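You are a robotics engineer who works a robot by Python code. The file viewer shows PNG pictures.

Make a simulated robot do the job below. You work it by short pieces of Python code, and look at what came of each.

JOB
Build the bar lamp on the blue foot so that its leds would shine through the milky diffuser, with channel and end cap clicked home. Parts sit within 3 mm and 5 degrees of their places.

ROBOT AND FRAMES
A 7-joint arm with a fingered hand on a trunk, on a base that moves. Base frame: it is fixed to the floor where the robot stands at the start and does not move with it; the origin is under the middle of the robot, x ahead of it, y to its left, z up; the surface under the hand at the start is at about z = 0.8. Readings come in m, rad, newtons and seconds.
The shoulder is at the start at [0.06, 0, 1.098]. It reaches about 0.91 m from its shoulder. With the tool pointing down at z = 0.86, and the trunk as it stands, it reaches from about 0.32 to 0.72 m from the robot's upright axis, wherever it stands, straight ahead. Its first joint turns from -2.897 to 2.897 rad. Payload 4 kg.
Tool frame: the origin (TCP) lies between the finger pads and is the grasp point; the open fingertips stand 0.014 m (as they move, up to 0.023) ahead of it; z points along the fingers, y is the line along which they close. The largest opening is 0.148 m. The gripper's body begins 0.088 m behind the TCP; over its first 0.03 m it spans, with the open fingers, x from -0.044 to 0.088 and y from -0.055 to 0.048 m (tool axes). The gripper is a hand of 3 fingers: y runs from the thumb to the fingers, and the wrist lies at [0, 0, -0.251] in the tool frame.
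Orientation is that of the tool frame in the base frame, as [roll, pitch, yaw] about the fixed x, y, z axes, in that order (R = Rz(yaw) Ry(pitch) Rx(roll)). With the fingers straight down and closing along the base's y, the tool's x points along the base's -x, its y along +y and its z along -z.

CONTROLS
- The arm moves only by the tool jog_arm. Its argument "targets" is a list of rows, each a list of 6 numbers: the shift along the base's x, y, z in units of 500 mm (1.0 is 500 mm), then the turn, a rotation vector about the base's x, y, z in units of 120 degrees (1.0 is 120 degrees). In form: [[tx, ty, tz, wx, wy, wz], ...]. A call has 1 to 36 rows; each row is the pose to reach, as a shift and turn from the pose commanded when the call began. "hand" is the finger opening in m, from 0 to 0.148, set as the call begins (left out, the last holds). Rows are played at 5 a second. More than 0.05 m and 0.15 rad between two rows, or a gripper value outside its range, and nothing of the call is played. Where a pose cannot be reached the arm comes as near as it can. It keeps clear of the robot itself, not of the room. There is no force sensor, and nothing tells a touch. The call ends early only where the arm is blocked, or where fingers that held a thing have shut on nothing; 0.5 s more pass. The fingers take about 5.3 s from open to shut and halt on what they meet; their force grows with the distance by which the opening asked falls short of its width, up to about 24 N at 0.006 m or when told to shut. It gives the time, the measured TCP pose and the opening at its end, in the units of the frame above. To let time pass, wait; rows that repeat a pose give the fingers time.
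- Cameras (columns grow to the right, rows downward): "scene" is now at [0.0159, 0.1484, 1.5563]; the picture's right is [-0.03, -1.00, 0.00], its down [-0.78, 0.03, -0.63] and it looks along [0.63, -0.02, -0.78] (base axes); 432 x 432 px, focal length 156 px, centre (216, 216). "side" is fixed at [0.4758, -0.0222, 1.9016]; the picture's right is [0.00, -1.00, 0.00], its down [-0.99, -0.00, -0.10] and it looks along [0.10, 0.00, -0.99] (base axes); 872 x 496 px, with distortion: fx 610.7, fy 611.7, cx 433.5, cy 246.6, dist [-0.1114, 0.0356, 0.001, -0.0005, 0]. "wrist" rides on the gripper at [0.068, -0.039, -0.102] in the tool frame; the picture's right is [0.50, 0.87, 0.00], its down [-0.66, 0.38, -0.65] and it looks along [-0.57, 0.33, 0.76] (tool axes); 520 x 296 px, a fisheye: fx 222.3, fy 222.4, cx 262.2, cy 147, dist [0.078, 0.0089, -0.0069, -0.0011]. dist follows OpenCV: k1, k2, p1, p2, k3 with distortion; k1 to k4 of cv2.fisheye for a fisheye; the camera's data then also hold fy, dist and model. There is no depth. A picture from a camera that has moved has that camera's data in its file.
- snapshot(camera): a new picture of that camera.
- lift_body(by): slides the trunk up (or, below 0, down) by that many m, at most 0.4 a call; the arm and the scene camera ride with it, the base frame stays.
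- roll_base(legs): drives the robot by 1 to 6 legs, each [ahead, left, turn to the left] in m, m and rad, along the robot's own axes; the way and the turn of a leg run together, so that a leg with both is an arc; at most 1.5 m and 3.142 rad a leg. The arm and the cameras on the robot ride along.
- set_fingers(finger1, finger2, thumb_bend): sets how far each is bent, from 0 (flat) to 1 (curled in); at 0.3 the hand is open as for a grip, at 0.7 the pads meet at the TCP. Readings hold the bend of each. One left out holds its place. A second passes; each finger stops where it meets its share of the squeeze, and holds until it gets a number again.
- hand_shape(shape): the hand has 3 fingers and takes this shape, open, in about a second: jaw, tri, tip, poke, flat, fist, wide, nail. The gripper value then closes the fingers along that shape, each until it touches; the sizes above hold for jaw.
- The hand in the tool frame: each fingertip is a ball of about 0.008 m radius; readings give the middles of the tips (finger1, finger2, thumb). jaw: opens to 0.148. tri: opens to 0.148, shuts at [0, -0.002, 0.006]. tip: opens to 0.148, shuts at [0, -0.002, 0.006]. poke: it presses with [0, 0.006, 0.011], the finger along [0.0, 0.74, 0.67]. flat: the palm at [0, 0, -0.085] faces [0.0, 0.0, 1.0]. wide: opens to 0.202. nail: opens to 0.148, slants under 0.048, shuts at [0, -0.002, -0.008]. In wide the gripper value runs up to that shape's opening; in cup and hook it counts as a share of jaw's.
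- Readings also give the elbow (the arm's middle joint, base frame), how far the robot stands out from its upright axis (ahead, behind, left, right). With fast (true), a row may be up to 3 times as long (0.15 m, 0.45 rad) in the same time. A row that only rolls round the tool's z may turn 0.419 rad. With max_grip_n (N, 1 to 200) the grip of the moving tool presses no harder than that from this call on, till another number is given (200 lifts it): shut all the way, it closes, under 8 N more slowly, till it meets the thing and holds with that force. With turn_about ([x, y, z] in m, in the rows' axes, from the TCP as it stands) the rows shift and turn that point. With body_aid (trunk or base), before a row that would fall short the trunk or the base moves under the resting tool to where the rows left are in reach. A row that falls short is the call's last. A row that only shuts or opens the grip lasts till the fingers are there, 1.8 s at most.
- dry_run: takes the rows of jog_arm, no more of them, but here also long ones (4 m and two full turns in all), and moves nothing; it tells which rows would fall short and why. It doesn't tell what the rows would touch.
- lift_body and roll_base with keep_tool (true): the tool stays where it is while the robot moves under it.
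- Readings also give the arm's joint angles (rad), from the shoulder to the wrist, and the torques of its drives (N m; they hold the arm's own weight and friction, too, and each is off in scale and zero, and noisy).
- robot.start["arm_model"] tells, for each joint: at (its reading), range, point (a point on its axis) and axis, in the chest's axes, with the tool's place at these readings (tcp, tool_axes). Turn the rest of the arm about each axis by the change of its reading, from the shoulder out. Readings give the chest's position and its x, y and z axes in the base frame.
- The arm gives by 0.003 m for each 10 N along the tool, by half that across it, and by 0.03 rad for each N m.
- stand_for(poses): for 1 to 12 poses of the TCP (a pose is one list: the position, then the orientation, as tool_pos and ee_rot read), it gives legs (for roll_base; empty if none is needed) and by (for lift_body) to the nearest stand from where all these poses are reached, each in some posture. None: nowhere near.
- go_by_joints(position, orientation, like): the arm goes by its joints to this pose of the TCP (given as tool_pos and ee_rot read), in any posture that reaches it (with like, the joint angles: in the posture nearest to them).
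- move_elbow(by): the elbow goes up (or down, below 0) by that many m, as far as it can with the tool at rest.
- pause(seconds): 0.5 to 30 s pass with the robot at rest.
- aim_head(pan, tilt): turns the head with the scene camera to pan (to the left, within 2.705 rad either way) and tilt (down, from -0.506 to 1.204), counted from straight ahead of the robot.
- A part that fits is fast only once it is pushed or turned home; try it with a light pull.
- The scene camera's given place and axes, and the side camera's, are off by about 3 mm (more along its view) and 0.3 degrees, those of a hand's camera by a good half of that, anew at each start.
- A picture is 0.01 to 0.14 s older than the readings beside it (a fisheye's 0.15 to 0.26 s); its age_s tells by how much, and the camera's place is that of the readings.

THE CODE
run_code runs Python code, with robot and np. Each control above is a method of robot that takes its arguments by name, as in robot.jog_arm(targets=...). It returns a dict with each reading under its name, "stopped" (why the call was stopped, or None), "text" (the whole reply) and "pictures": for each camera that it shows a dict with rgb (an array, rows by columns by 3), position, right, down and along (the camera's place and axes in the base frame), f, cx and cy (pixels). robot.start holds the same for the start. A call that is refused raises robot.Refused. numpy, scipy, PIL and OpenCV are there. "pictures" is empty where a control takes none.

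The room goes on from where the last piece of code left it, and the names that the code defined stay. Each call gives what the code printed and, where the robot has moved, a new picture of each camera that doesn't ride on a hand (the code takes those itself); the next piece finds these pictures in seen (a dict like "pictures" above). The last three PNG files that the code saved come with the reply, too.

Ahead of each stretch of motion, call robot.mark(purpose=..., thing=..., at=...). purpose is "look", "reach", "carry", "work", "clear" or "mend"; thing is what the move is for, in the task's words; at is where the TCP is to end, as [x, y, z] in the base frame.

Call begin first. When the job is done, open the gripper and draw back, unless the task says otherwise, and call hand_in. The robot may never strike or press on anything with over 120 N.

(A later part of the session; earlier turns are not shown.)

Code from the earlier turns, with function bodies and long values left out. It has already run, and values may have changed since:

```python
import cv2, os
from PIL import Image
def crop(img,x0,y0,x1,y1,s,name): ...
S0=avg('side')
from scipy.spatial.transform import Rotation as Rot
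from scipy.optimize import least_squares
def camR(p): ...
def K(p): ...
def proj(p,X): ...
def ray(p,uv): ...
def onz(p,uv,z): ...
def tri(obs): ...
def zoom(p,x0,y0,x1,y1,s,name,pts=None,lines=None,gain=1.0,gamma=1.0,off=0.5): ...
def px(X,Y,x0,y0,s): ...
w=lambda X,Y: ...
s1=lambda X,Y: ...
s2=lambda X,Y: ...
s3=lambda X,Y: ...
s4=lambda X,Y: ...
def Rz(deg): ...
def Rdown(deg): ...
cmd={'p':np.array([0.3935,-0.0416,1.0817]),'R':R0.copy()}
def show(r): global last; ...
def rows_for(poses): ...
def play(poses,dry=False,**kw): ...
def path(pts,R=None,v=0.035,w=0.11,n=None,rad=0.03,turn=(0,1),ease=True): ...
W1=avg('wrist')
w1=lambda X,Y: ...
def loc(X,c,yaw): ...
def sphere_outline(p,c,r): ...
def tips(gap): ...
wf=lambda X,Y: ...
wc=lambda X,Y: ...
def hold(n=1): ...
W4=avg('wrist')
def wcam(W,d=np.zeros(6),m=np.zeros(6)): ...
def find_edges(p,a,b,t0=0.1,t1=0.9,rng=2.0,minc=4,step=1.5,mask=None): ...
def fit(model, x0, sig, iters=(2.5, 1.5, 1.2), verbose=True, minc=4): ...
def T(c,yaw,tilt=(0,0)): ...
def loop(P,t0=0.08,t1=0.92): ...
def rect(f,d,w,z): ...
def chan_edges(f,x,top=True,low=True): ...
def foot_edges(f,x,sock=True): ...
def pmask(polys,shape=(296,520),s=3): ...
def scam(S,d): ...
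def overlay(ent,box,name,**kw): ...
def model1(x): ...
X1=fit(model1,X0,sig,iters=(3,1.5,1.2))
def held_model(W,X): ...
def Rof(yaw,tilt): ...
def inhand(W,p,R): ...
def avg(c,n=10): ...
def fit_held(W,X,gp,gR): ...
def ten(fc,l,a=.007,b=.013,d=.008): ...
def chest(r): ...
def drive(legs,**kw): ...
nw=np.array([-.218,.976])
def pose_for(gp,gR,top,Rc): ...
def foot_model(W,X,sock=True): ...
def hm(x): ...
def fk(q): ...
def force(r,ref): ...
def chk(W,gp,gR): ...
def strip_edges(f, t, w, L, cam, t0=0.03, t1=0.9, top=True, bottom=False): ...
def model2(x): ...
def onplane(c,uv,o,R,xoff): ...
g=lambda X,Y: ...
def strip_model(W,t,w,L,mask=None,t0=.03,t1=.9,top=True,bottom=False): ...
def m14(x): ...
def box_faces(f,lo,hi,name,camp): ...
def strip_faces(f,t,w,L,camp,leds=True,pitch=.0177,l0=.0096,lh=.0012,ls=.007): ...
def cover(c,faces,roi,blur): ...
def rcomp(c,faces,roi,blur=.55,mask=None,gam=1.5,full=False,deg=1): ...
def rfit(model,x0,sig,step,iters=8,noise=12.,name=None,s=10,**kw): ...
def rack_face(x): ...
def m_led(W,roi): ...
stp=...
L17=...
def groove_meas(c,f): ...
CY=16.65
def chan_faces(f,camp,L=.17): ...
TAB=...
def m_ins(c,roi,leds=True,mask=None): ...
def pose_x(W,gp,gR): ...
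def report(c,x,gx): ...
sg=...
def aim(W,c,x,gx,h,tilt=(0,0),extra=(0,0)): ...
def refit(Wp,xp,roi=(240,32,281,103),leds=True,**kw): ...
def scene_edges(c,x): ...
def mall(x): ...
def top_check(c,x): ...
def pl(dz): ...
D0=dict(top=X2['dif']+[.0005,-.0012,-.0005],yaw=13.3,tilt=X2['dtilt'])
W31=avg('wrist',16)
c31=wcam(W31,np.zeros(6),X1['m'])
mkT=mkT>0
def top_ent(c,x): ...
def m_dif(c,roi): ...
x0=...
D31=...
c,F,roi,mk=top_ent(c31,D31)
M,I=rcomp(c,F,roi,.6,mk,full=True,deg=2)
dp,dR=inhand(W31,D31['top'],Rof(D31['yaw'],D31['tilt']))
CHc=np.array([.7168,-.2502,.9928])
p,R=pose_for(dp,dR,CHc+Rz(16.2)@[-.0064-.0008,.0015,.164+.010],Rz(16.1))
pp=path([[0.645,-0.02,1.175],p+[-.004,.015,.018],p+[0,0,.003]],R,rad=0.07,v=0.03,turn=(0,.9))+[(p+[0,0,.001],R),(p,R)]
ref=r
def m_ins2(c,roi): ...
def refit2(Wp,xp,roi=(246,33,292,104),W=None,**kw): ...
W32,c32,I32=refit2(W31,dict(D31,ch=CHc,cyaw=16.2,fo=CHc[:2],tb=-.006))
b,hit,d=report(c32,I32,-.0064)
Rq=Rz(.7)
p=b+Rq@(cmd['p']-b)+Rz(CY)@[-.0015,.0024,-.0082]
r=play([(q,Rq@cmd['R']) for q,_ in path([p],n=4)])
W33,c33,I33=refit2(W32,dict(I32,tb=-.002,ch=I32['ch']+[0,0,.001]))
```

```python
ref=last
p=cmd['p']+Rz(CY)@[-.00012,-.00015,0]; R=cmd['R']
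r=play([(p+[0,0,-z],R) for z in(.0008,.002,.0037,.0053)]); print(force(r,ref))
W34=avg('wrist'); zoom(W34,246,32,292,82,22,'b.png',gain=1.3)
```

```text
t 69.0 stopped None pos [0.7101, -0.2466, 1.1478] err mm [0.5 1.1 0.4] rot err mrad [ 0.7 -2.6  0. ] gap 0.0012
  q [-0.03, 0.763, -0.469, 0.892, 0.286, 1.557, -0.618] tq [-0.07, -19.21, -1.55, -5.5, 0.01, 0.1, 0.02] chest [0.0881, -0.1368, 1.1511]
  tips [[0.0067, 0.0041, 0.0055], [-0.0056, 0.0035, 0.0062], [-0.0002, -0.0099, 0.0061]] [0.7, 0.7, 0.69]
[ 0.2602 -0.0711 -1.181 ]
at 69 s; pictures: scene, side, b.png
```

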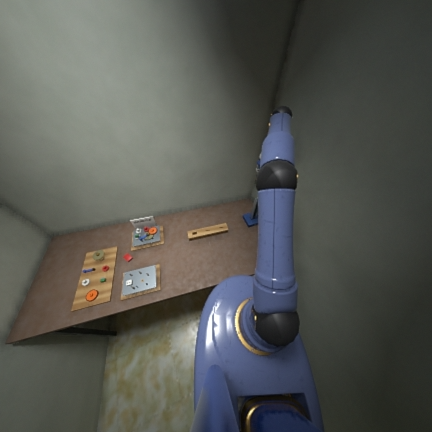

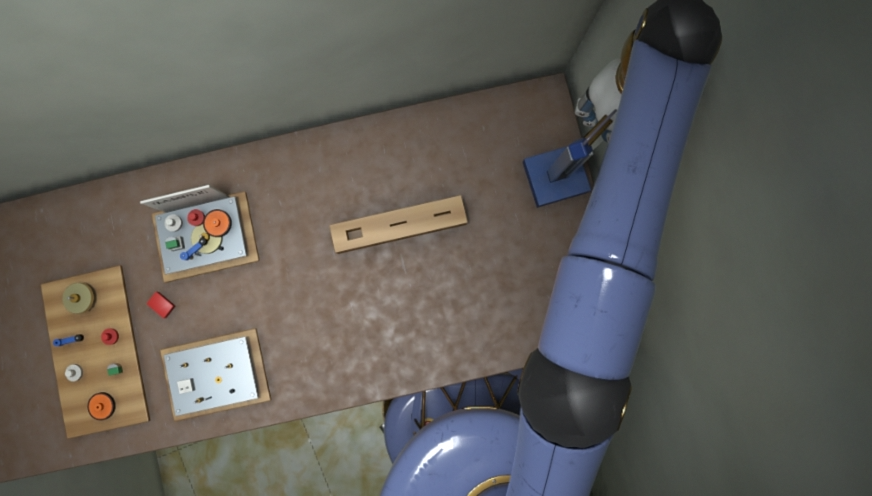

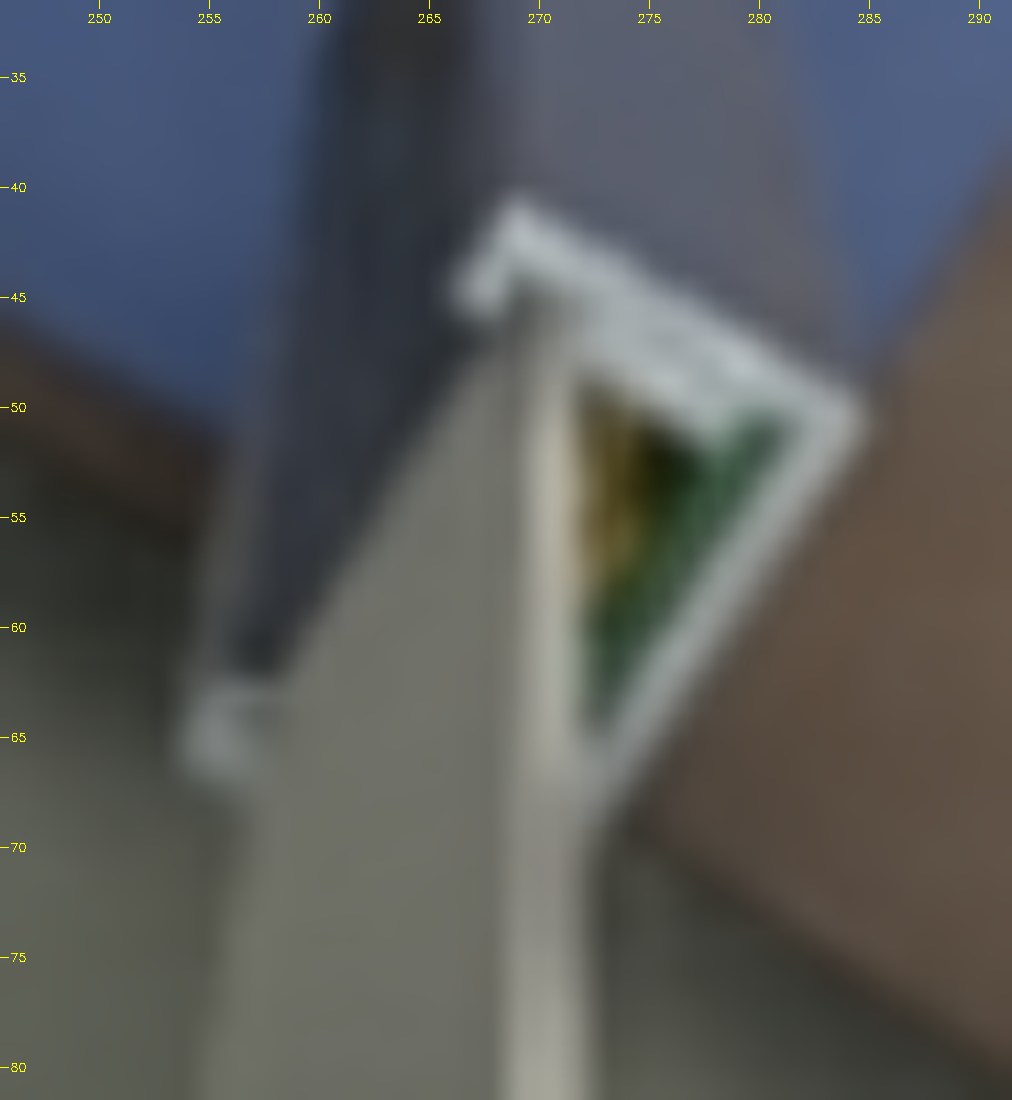

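```python
dp,dR=inhand(W33,I33['top'],Rof(I33['yaw'],I33['tilt']))
gt=T(I33['ch'],I33['cyaw'])(-.0064,0,0)
p,R=pose_for(dp,dR,np.r_[gt[:2],I33['top'][2]-.035],Rz(16.4)); print(p-cmd['p'])
r=play(path([cmd['p']+[0,0,-.003],p],R,v=0.005,turn=(.1,1),rad=.003)); F=force(r,ref); print(F)
assert F[2]<2.5 and not r['stopped']
r=play(path([np.r_[cmd['p'][:2]+[-.0003,.0001],1.009]],v=0.012)); print(force(r,ref))
W35=avg('wrist'); c35=wcam(W35,np.zeros(6),X1['m'])
x=pose_x(W35,dp,dR); f=T(x['top'],x['yaw'],x['tilt'])
zoom(c35,200,20,320,165,8,'b.png',gain=1.5,lines=[[f(.0014,.0143,-.02),f(.0014,.0143,0),f(.0014,-.0143,0)]])
```

```text
[ 0.0033 -0.0025 -0.0297]
t 71.6 stopped None pos [0.7119, -0.2497, 1.1185] err mm [-1.   0.4  0.8] rot err mrad [ 0.9 -0.5  3.7] gap 0.0012
  q [-0.014, 0.806, -0.454, 0.904, 0.297, 1.529, -0.625] tq [0.36, -19.51, -1.59, -5.28, 0.01, 0.13, 0.0] chest [0.0879, -0.1367, 1.1511]
  tips [[0.0067, 0.0041, 0.0055], [-0.0056, 0.0035, 0.0062], [-0.0002, -0.0099, 0.0061]] [0.7, 0.7, 0.69]
[ 0.3917  0.0642 -1.2408]
t 74.5 stopped None pos [0.7133, -0.2488, 1.0077] err mm [ 0.7  1.2 -1.3] rot err mrad [ 0.9 -0.5  3.7] gap 0.0013
  q [-0.03, 0.869, -0.415, 1.129, 0.307, 1.246, -0.649] tq [0.12, -20.06, -1.71, -5.12, 0.04, 0.09, 0.03] chest [0.088, -0.1368, 1.1511]
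  tips [[0.0067, 0.0041, 0.0055], [-0.0056, 0.0035, 0.0062], [-0.0002, -0.0099, 0.0061]] [0.7, 0.7, 0.69]
[ 0.251  -0.0271 -1.8435]
at 75 s; pictures: scene, side, b.png
```

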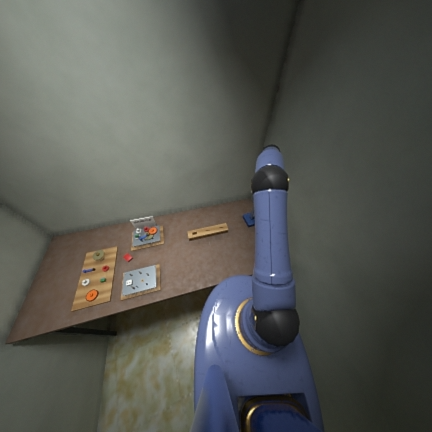

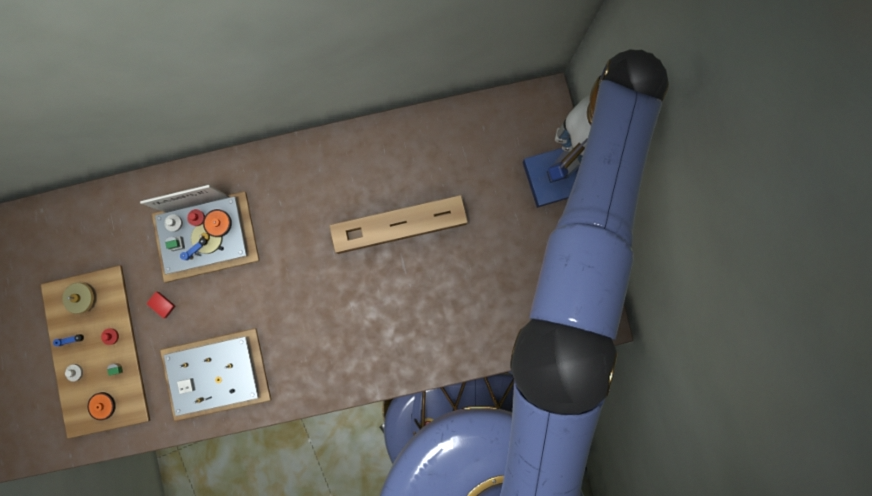

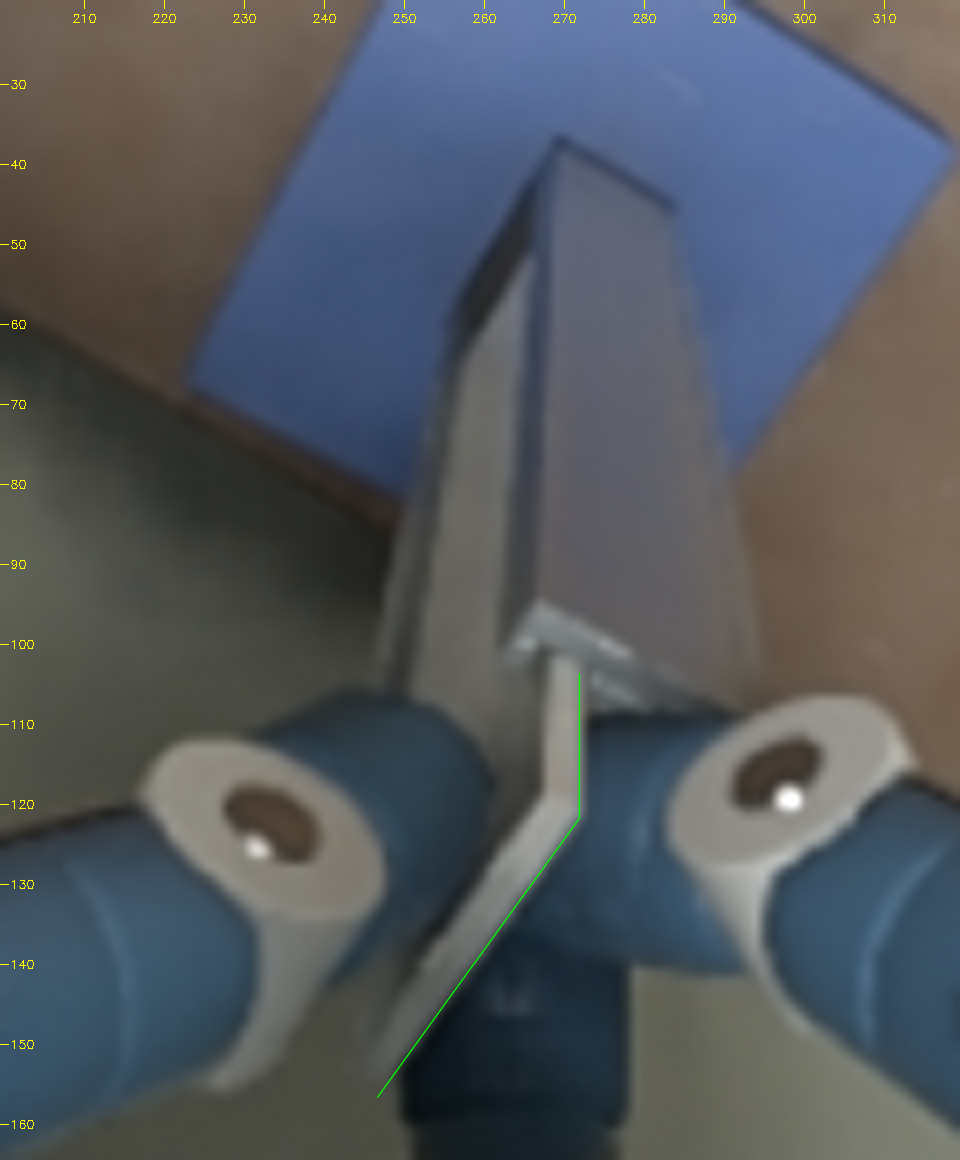

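```python
robot.mark(purpose='clear',thing='diffuser',at=list(cmd['p']+[0,0,.025]))
r=play(hold(3)+path([cmd['p']+[0,0,.025]],n=4),hand=0.05)
W36=avg('wrist'); c36=wcam(W36,np.zeros(6),X1['m'])
zoom(c36,215,25,310,140,10,'b.png',gain=1.6)
# the cap, from pictures already taken
def mcap(x):
    out=[]
    for c in(wcam(W1,X1['d1'],X1['m']),wcam(W4,X1['d4'],X1['m']),scam(S0,X1['ds'])):
        f=T([*x['c'],x['z0']],x['yaw']); u=proj(c,[0.4795,0.4757,0.806])[0].astype(int)
        out.append((c,box_faces(f,(-x['d']/2,-x['w']/2,0),(x['d']/2,x['w']/2,x['h']),'c',c['position']),(u[0]-(17 if c.get('model')=='radial' else 11),u[1]-17,u[0]+(17 if c.get('model')=='radial' else 11),u[1]+17),None))
    return out
stp.update(c=.0003,d=.0003,h=.0003,z0=.0003)
K0=rfit(mcap,dict(c=np.array([.4795,.476]),z0=.8003,yaw=-38.,d=.029,w=.0435,h=.013,blur=.6),dict(c=.004,z0=.003,yaw=3,d=.002,w=.002,h=.004,blur=.2),stp,name='a.png',s=12)
```

```text
t 77.9 stopped None pos [0.7131, -0.2491, 1.0345] err mm [0.5 0.9 0.5] rot err mrad [ 0.9 -0.5  3.7] gap 0.0497
  q [-0.028, 0.845, -0.419, 1.093, 0.297, 1.304, -0.641] tq [0.19, -19.64, -1.62, -5.63, 0.01, 0.24, 0.06] chest [0.088, -0.1368, 1.1511]
  tips [[0.0292, 0.0158, 0.0065], [-0.0286, 0.0169, 0.0061], [0.0005, -0.0334, 0.0059]] [0.56, 0.56, 0.56]
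it 4 rms 5.121073878159018
  c [479.34 473.79] +- [0.04 0.11]
  z0 802.06 +- [0.11]
  yaw -37.31 +- [0.13]
  d 28.1 +- [0.08]
  w 42.25 +- [0.09]
  h 13.54 +- [0.08]
  blur 0.79 +- [0.02]
at 78 s; pictures: scene, side, b.png, a.png
```

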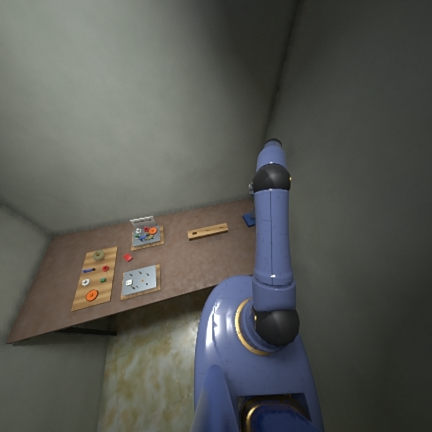

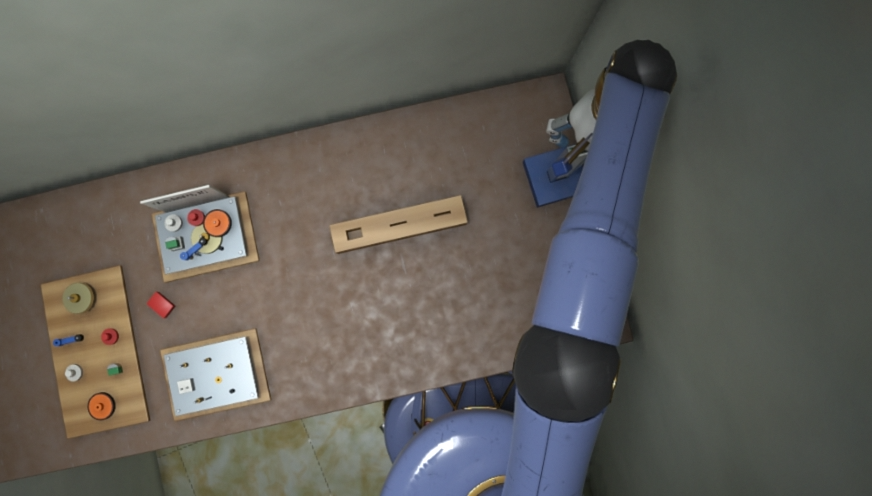

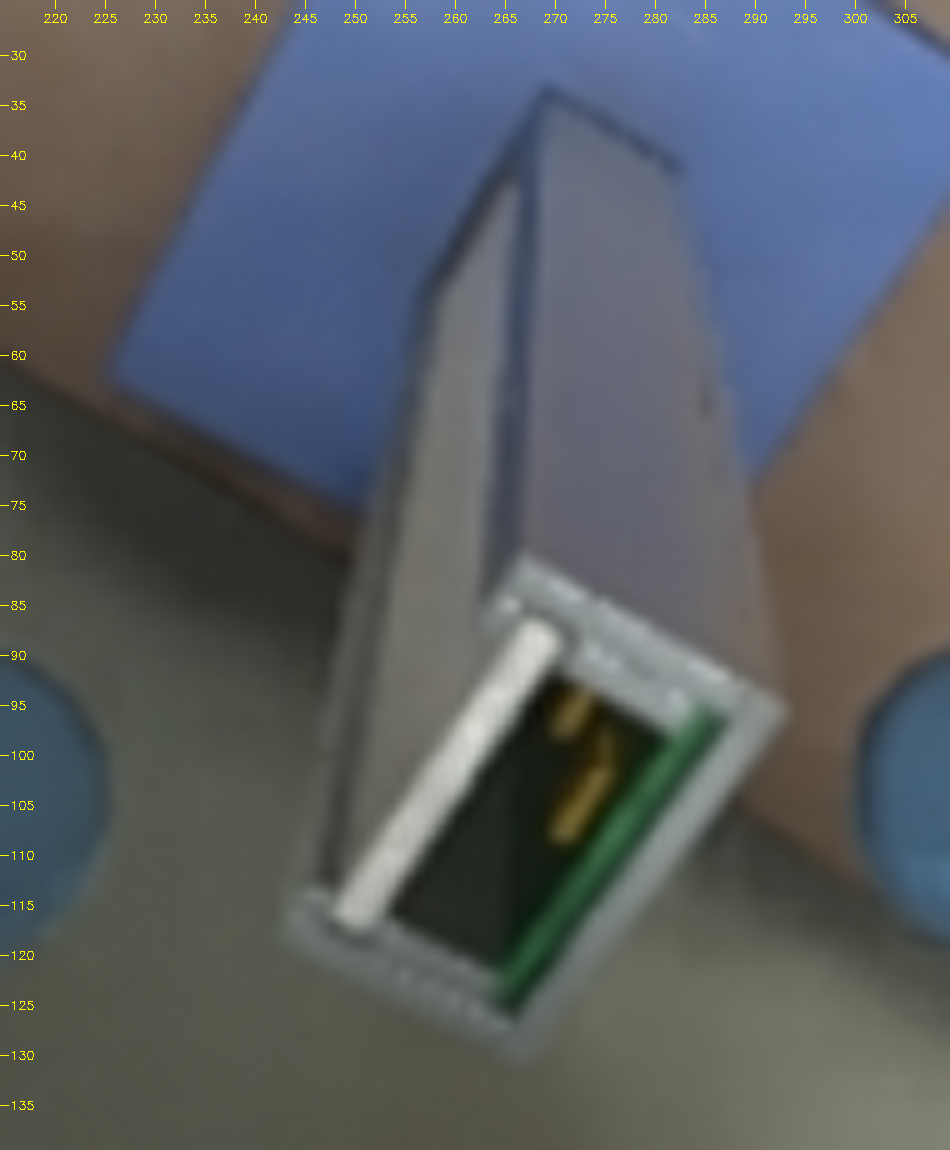

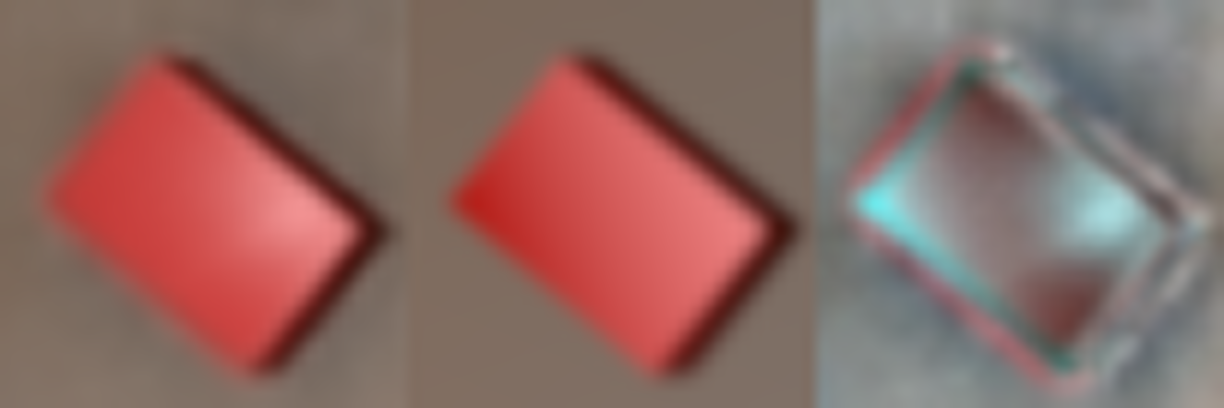

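```python
capc=np.array([.4793,.4745]); cyw=-37.3
pc=np.r_[capc,0.8155]+Rz(cyw)@[.0065,0,0]
print(robot.stand_for(poses=[list(pc)+list(Rot.from_matrix(Rdown(cyw-90)).as_euler('xyz')),[.7225,-.2472,1.02]+list(Rot.from_matrix(Rdown(16.6-90)).as_euler('xyz'))])['text'])
robot.mark(purpose='reach',thing='end cap',at=list(pc))
r=drive([[-0.02,0.097,0.0]])
pp=path([[.60,.2,1.03],pc+[0,0,.19],pc+[0,0,.055]],Rdown(cyw-90),rad=0.1,v=0.042,turn=(0,.85)); play(pp,dry=True)
```

```text
legs: [[0.15, 0.15, 0.0]]
by: 0.0
t 79.6 stopped None pos [0.6934, -0.1514, 1.0351] err mm [-0.8  1.1  0.6] rot err mrad [ 0.8 -0.6  3.7] gap 0.0497
  q [-0.028, 0.843, -0.419, 1.096, 0.297, 1.302, -0.641] tq [0.35, -19.45, -1.65, -5.61, 0.05, 0.2, 0.01] chest [0.0696, -0.0393, 1.1517]
  tips [[0.0292, 0.0158, 0.0065], [-0.0286, 0.0169, 0.0061], [0.0005, -0.0334, 0.0059]] [0.56, 0.56, 0.56]
[0.071, -0.0416, 0.004] [[1.0, -0.0002, -0.0002], [0.0002, 1.0, 0.0001], [0.0002, -0.0001, 1.0]]
every row is in reach
fingertips at the last pose, as now bent (base frame): [[0.514, 0.485, 0.865], [0.48, 0.438, 0.865], [0.457, 0.492, 0.865]]
at 80 s; pictures: scene, side
```

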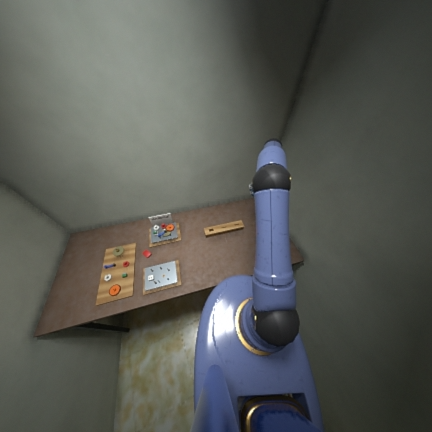

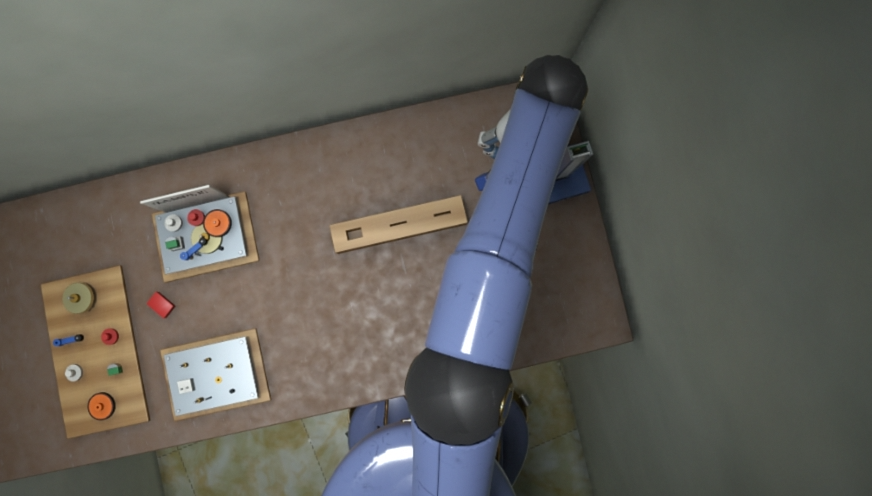

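```python
print(np.array([q for q,_ in pp[-12:]]))
t_=robot.dry_run(targets=[[float(x) for x in r_] for r_ in rows_for(pp+[(pc+[0,0,.025],pp[-1][1]),(pc,pp[-1][1])])])['text']; print(t_)
assert t_.startswith('every')
r=play(pp,hand=0.058,max_grip_n=24)
W37=avg('wrist',16); c37=wcam(W37,np.zeros(6),X1['m'])
f=T([*capc,.8],cyw)
zoom(c37,0,0,520,296,3,'a.png',gain=1.2)
zoom(c37,215,45,305,125,12,'b.png',gain=1.2,lines=[rect(f,.0281,.0422,z)+[f(-.01405,-.0211,z)] for z in(0,.0135)])
```

```text
[[0.5684 0.2735 1.0233]
 [0.5526 0.3111 1.0199]
 [0.5366 0.3485 1.0166]
 [0.5206 0.386  1.0129]
 [0.5049 0.4227 1.0046]
 [0.4913 0.4546 0.9837]
 [0.485  0.4693 0.9522]
 [0.4845 0.4706 0.9228]
 [0.4845 0.4706 0.8999]
 [0.4845 0.4706 0.8836]
 [0.4845 0.4706 0.8738]
 [0.4845 0.4706 0.8705]]
every row is in reach
fingertips at the last pose, as now bent (base frame): [[0.514, 0.485, 0.81], [0.48, 0.438, 0.81], [0.457, 0.492, 0.81]]
t 84.8 stopped None pos [0.4842, 0.4717, 0.8714] err mm [-0.3  1.1  0.9] rot err mrad [-5.7  2.4  3.2] gap 0.0572
  q [-1.152, 1.206, -0.442, 0.922, 0.464, 1.101, 1.408] tq [0.1, -22.45, -2.0, -4.77, 0.13, 0.0, 0.01] chest [0.0694, -0.0392, 1.1516]
  tips [[0.032, 0.0185, 0.0063], [-0.0319, 0.0181, 0.0057], [-0.0003, -0.0375, 0.006]] [0.54, 0.54, 0.54]
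at 85 s; pictures: scene, side, a.png, b.png
```

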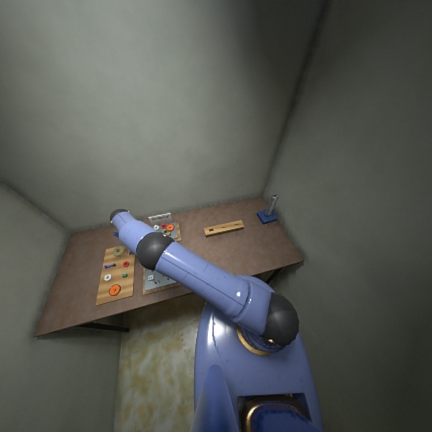

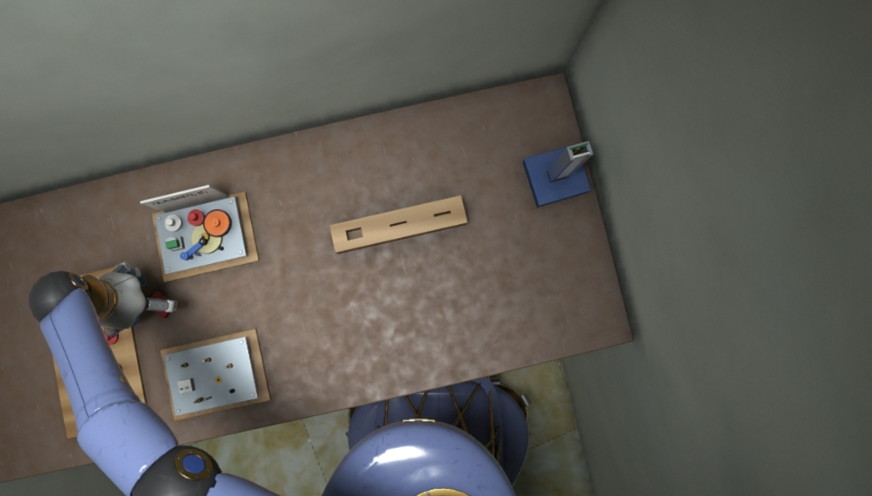

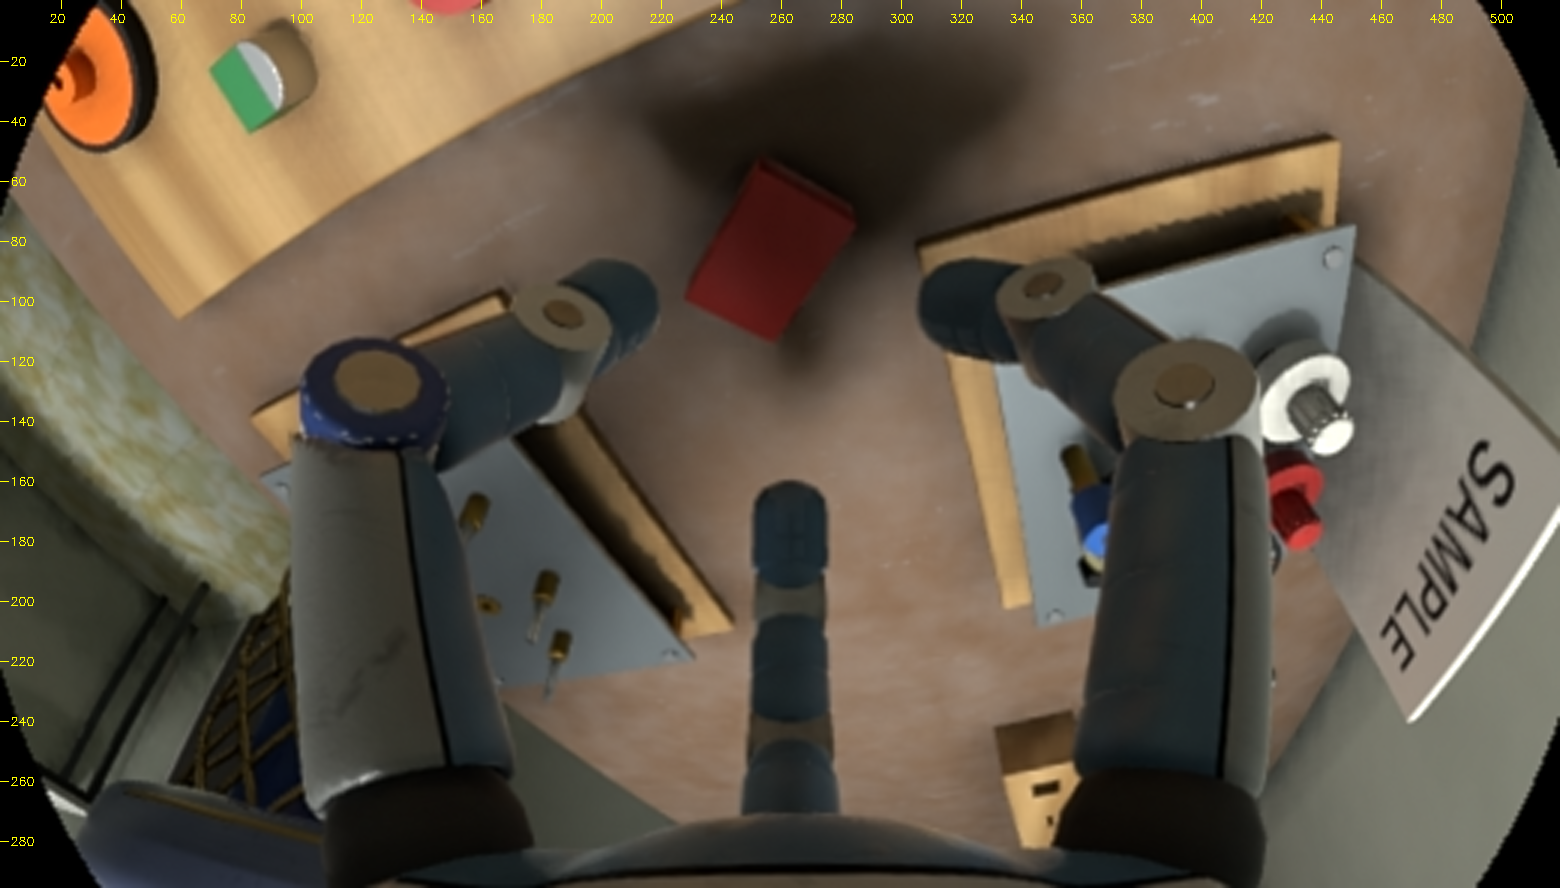

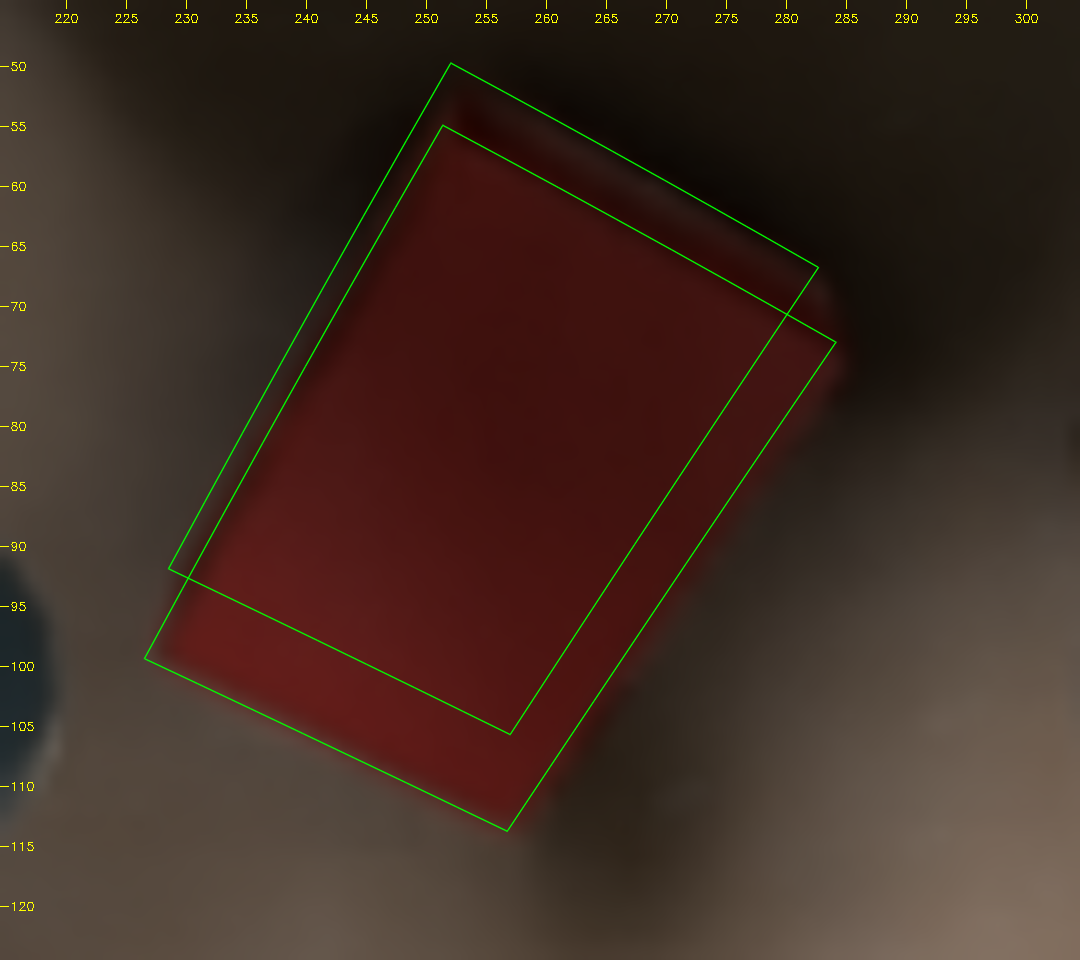

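```python
def cap_model(c,mask=None):
    def mod(x):
        f=T(x['top'],x['yaw'],x['tilt']); return [(c,loop(rect(f,x['d'],x['w'],0)),mask)]
    return mod
K37=fit(cap_model(c37),dict(top=np.r_[capc+[.0005,-.0008],.8128],yaw=cyw,tilt=np.zeros(2),d=.0281,w=.0422),dict(top=np.array([.003,.003,.0003]),yaw=2,d=.001,w=.001),iters=(2,1.2,1),minc=2)
pc=np.r_[K37['top'][:2],.8140]+Rz(K37['yaw'])@[.0065,0,0]; Rc_=Rdown(K37['yaw']-90)
print(pc-cmd['p'],'board corner',onz(c37,[[305.5,81],[350,67]],.81),'plate',onz(c37,[[367,96],[332,122]],.835),'finger1',pc+Rc_@tips(.058)[0])
r=play(path([pc+[0,0,.03],pc],Rc_,v=0.012,turn=(0,.5)))
W38=avg('wrist',16); c38=wcam(W38,np.zeros(6),X1['m'])
overlay(cap_model(c38)(K37)[0],(175,55,355,175,7),'a.png',gain=2)
```

```text
n 94 median px 0.10803810190193308
  top [0.4794 0.474  0.8128] +- [0.0001 0.0002 0.0003]
  yaw -38.39021 +- [0.415]
  d 0.02946 +- [0.0002]
  w 0.04185 +- [0.0002]
[ 0.     -0.0006 -0.0565] board corner [[0.5198 0.4728 0.81  ]
 [0.5558 0.482  0.81  ]] plate [[0.5616 0.469  0.835 ]
 [0.5361 0.4485 0.835 ]] finger1 [0.5189 0.4836 0.808 ]
t 86.4 stopped None pos [0.4837, 0.471, 0.8162] err mm [-0.8  1.   2.2] rot err mrad [2.8 3.6 6.2] gap 0.0573
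  q [-1.136, 1.307, -0.417, 0.888, 0.48, 1.025, 1.421] tq [0.35, -20.27, -1.63, -4.29, 0.14, -0.01, 0.05] chest [0.0693, -0.0394, 1.1516]
  tips [[0.032, 0.0185, 0.0063], [-0.0319, 0.0181, 0.0057], [-0.0003, -0.0375, 0.006]] [0.54, 0.54, 0.54]
at 86 s; pictures: scene, side, a.png
```

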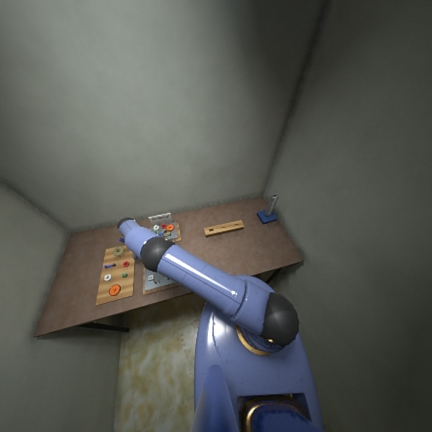

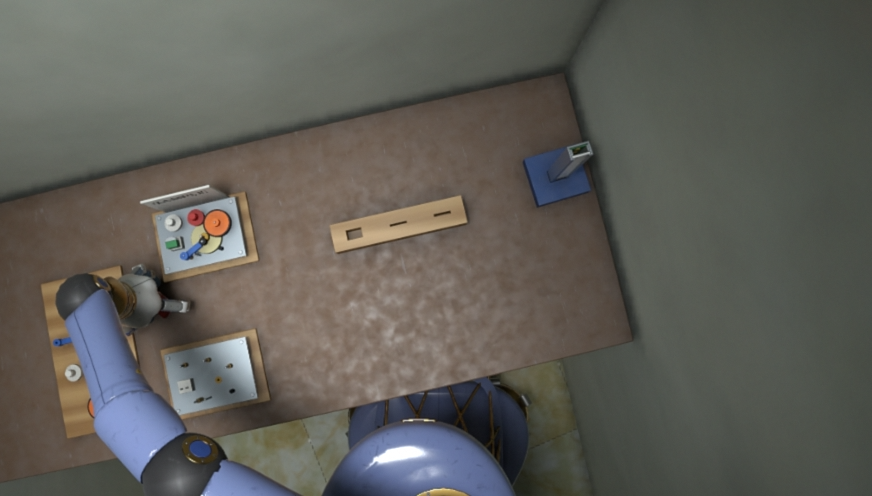

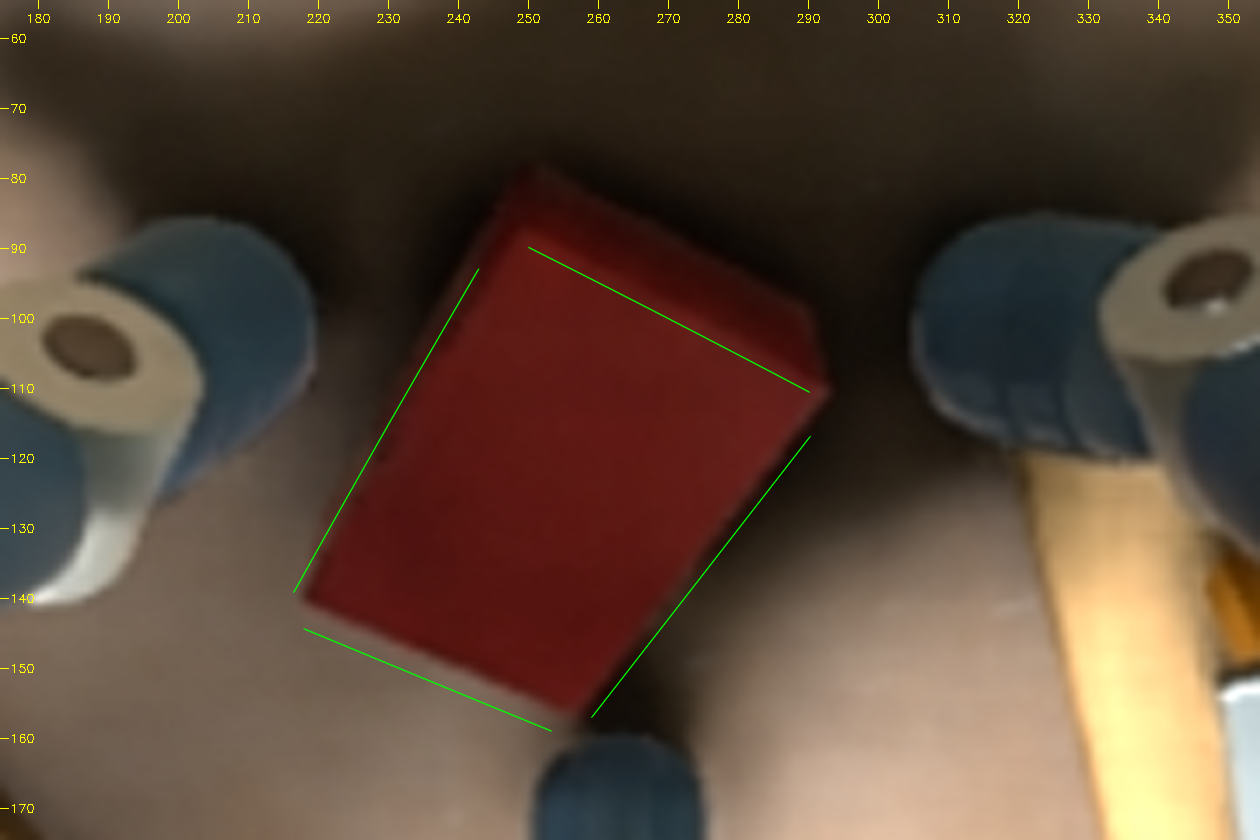

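```python
def cap_edges(f,x):
    Tp=rect(f,x['d'],x['w'],0); Bt=rect(f,x['d'],x['w'],-x['h'])
    return loop(Tp,.1,.88)+[(Bt[1],Bt[2],.1,.9),(Bt[0],Bt[1],.1,.9),(Tp[2],Bt[2],.2,.8)]
def redcam(c):
    c=dict(c); I=c['f32']; c['f32']=np.repeat((I[...,:1]*1.0-0.6*I[...,1:2])*2,3,2); c['cache']={}; return c
K38=fit(lambda x:[(c38,cap_edges(T(x['top'],x['yaw'],x['tilt']),x),None)],dict(K37,top=K37['top']-[0,0,.003],h=.012,d=.0283,w=.0422),dict(top=np.array([.001,.001,.002]),yaw=2,d=.001,w=.001,h=.002),iters=(2,1.2,1),minc=2)
overlay((c38,cap_edges(T(K38['top'],K38['yaw']),K38)),(205,65,305,165,10),'a.png',gain=2.5)
print(inhand(W38,K38['top'],Rz(K38['yaw'])))
p=cmd['p']+[0,0,.0019]
r=play([(p,cmd['R'])]*2); 
r=play(hold(1),hand=0.0,max_grip_n=20)
W39=avg('wrist',16); c39=wcam(W39,np.zeros(6),X1['m'])
zoom(c39,175,55,355,175,7,'b.png',gain=2)
```

```text
n 161 median px 0.11172853905829677
  top [0.48   0.4736 0.8098] +- [0.0002 0.0007 0.001 ]
  yaw -38.68798 +- [0.2509]
  d 0.02848 +- [0.0003]
  w 0.04157 +- [0.0004]
  h 0.0128 +- [0.0003]
(array([ 0.0001, -0.0058,  0.0042]), array([[-0.0052,  1.    , -0.    ],
       [ 1.    ,  0.0052,  0.    ],
       [-0.    ,  0.    , -1.    ]]))
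t 87.1 stopped None pos [0.4845, 0.4719, 0.8164] err mm [0.  1.9 0.5] rot err mrad [3.6 3.  6.2] gap 0.0577
  q [-1.15, 1.307, -0.454, 0.895, 0.52, 1.03, 1.401] tq [0.53, -21.6, -1.98, -4.88, 0.05, 0.15, 0.07] chest [0.0695, -0.0387, 1.1508]
  tips [[0.032, 0.0185, 0.0063], [-0.0321, 0.0178, 0.0056], [-0.0003, -0.0375, 0.006]] [0.54, 0.54, 0.54]
t 88.6 stopped None pos [0.4845, 0.4721, 0.8161] err mm [0.  2.1 0.2] rot err mrad [2.8 3.6 6.2] gap 0.037
  q [-1.15, 1.309, -0.454, 0.894, 0.52, 1.03, 1.401] tq [0.19, -22.22, -2.18, -4.62, 0.09, 0.02, 0.04] chest [0.0695, -0.0386, 1.1508]
  tips [[0.014, 0.014, 0.0026], [-0.0113, 0.0112, 0.0007], [-0.0004, -0.0279, 0.006]] [0.65, 0.68, 0.59]
at 89 s; pictures: scene, side, a.png, b.png
```

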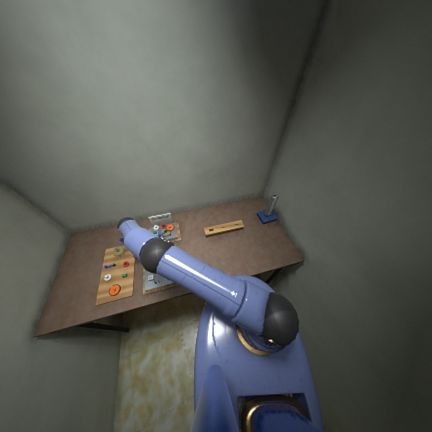

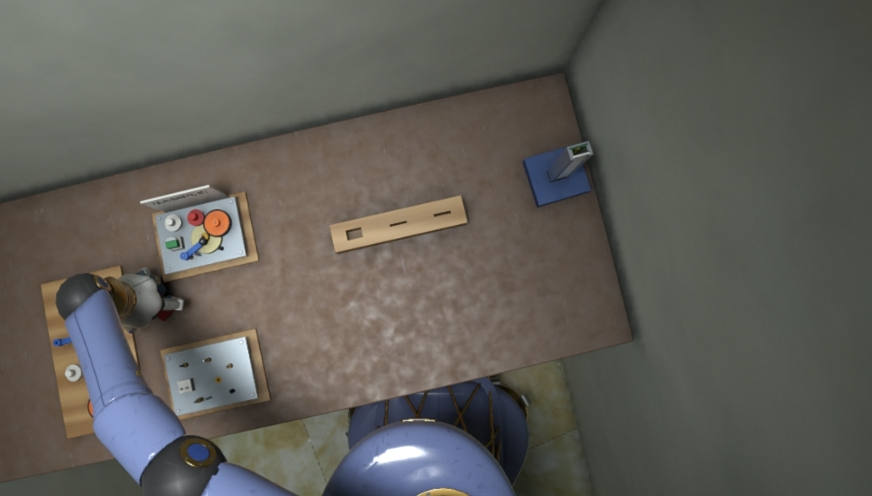

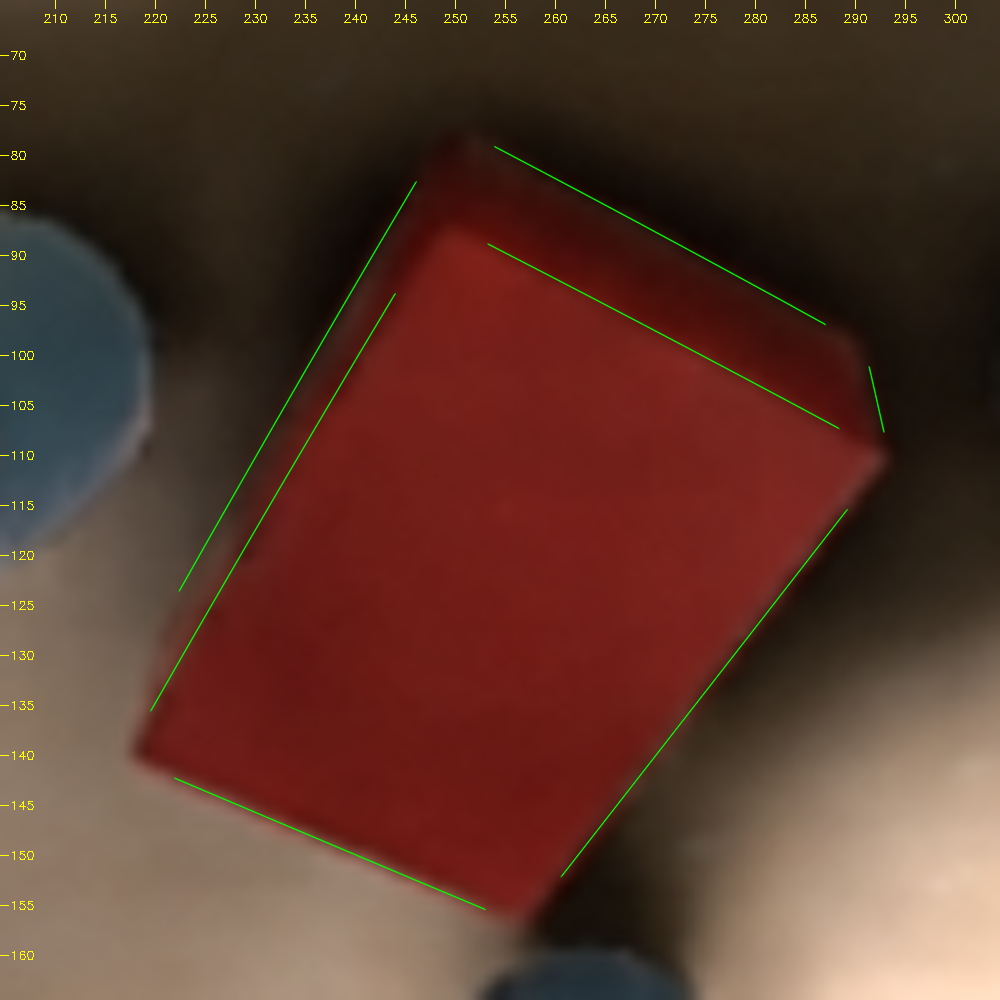

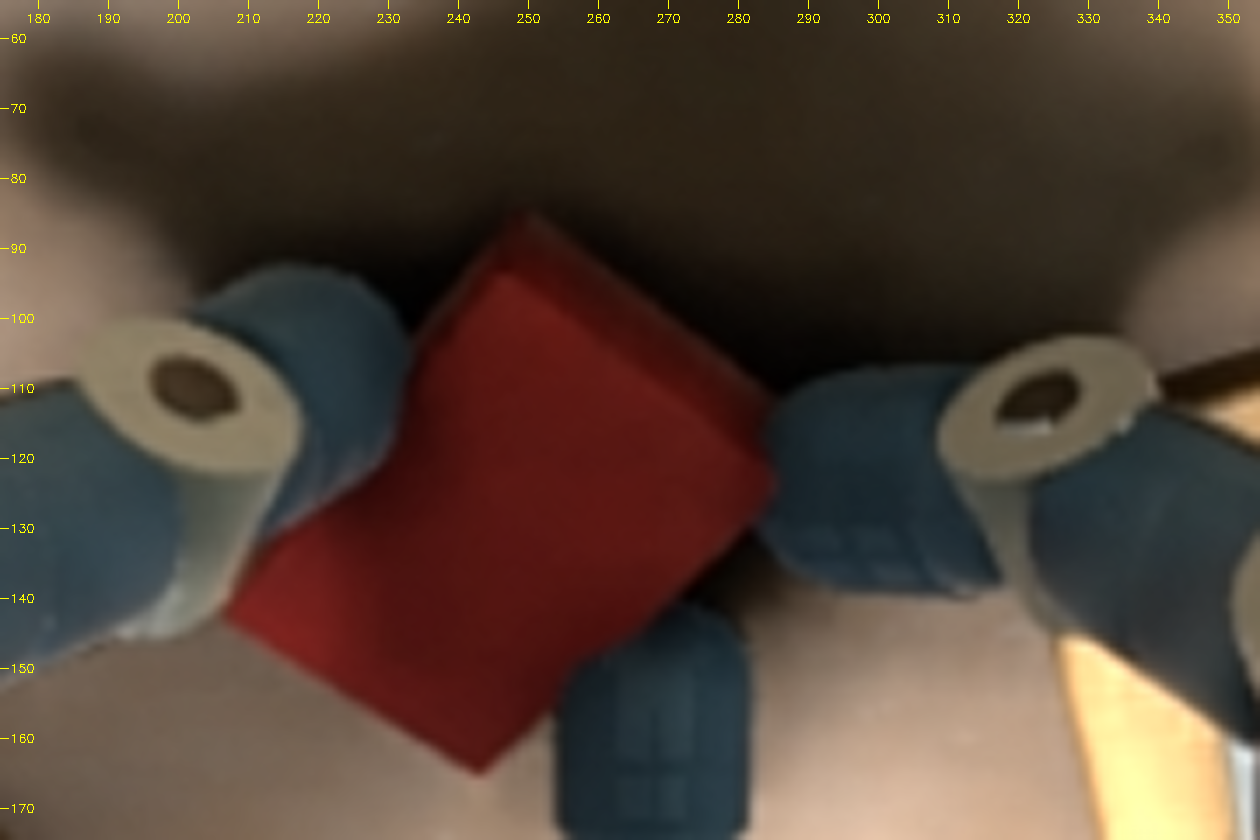

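```python
def bluemask(c):
    I=c['f32']; m=((I[...,2]>I[...,0]+4)&(I[...,1]>I[...,0])).astype(np.uint8); m[:85]=0
    return cv2.dilate(m,np.ones((5,5),np.uint8))>0
def cap_pnp(c,uv,x0):
    def res(v):
        f=T(v[:3],v[3],v[4:6]); Tp=rect(f,x0['d'],x0['w'],0); Bt=rect(f,x0['d'],x0['w'],-x0['h'])
        return (proj(c,Tp+[Bt[1]])-uv).ravel()
    s=least_squares(res,np.r_[x0['top'],x0['yaw'],x0['tilt']],x_scale=[.001]*3+[1]*3); print(s.fun.round(2)); v=s.x
    return dict(x0,top=v[:3],yaw=v[3],tilt=v[4:6])
g=lambda X,Y:px(X,Y,175,55,7)
K39=cap_pnp(c39,np.array([g(220,617),g(497,265),g(778,478),g(482,778),g(530,205)]),dict(K38,w=.0422,d=.0283))
def cap_fit(c,x0,mask=None,iters=(1.5,1.2,1),name='a.png'):
    mk=bluemask(c) if mask is None else mask
    x=fit(lambda x:[(c,cap_edges(T(x['top'],x['yaw'],x['tilt']),x)[:6],mk)],x0,dict(top=.002,yaw=3,tilt=5),iters=iters,minc=2)
    overlay((c,cap_edges(T(x['top'],x['yaw'],x['tilt']),x)),(195,70,305,175,10),name,gain=2); return x
K39=cap_fit(c39,K39)
kp,kR=inhand(W39,K39['top'],Rof(K39['yaw'],K39['tilt'])); print(kp,'tips in cap frame',(np.array(last['fingertips'])-kp)@kR*1e3)
```

```text
[ 0.52 -0.63  0.18 -0.2   0.7   0.22 -0.32  0.26 -1.1   0.33]
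n 108 median px 0.10394605533834424
  top [0.4749 0.4723 0.8165] +- [0.0001 0.0002 0.0003]
  yaw -47.25729 +- [0.3599]
  tilt [ 0.4105 -4.2346] +- [0.3516 0.6939]
[-0.0042 -0.009  -0.0006] tips in cap frame [[ 19.5997  21.4495  -4.8441]
 [ 20.8769  -3.9658  -2.8509]
 [-19.7185   0.7496  -5.1936]]
at 89 s; pictures: a.png
```

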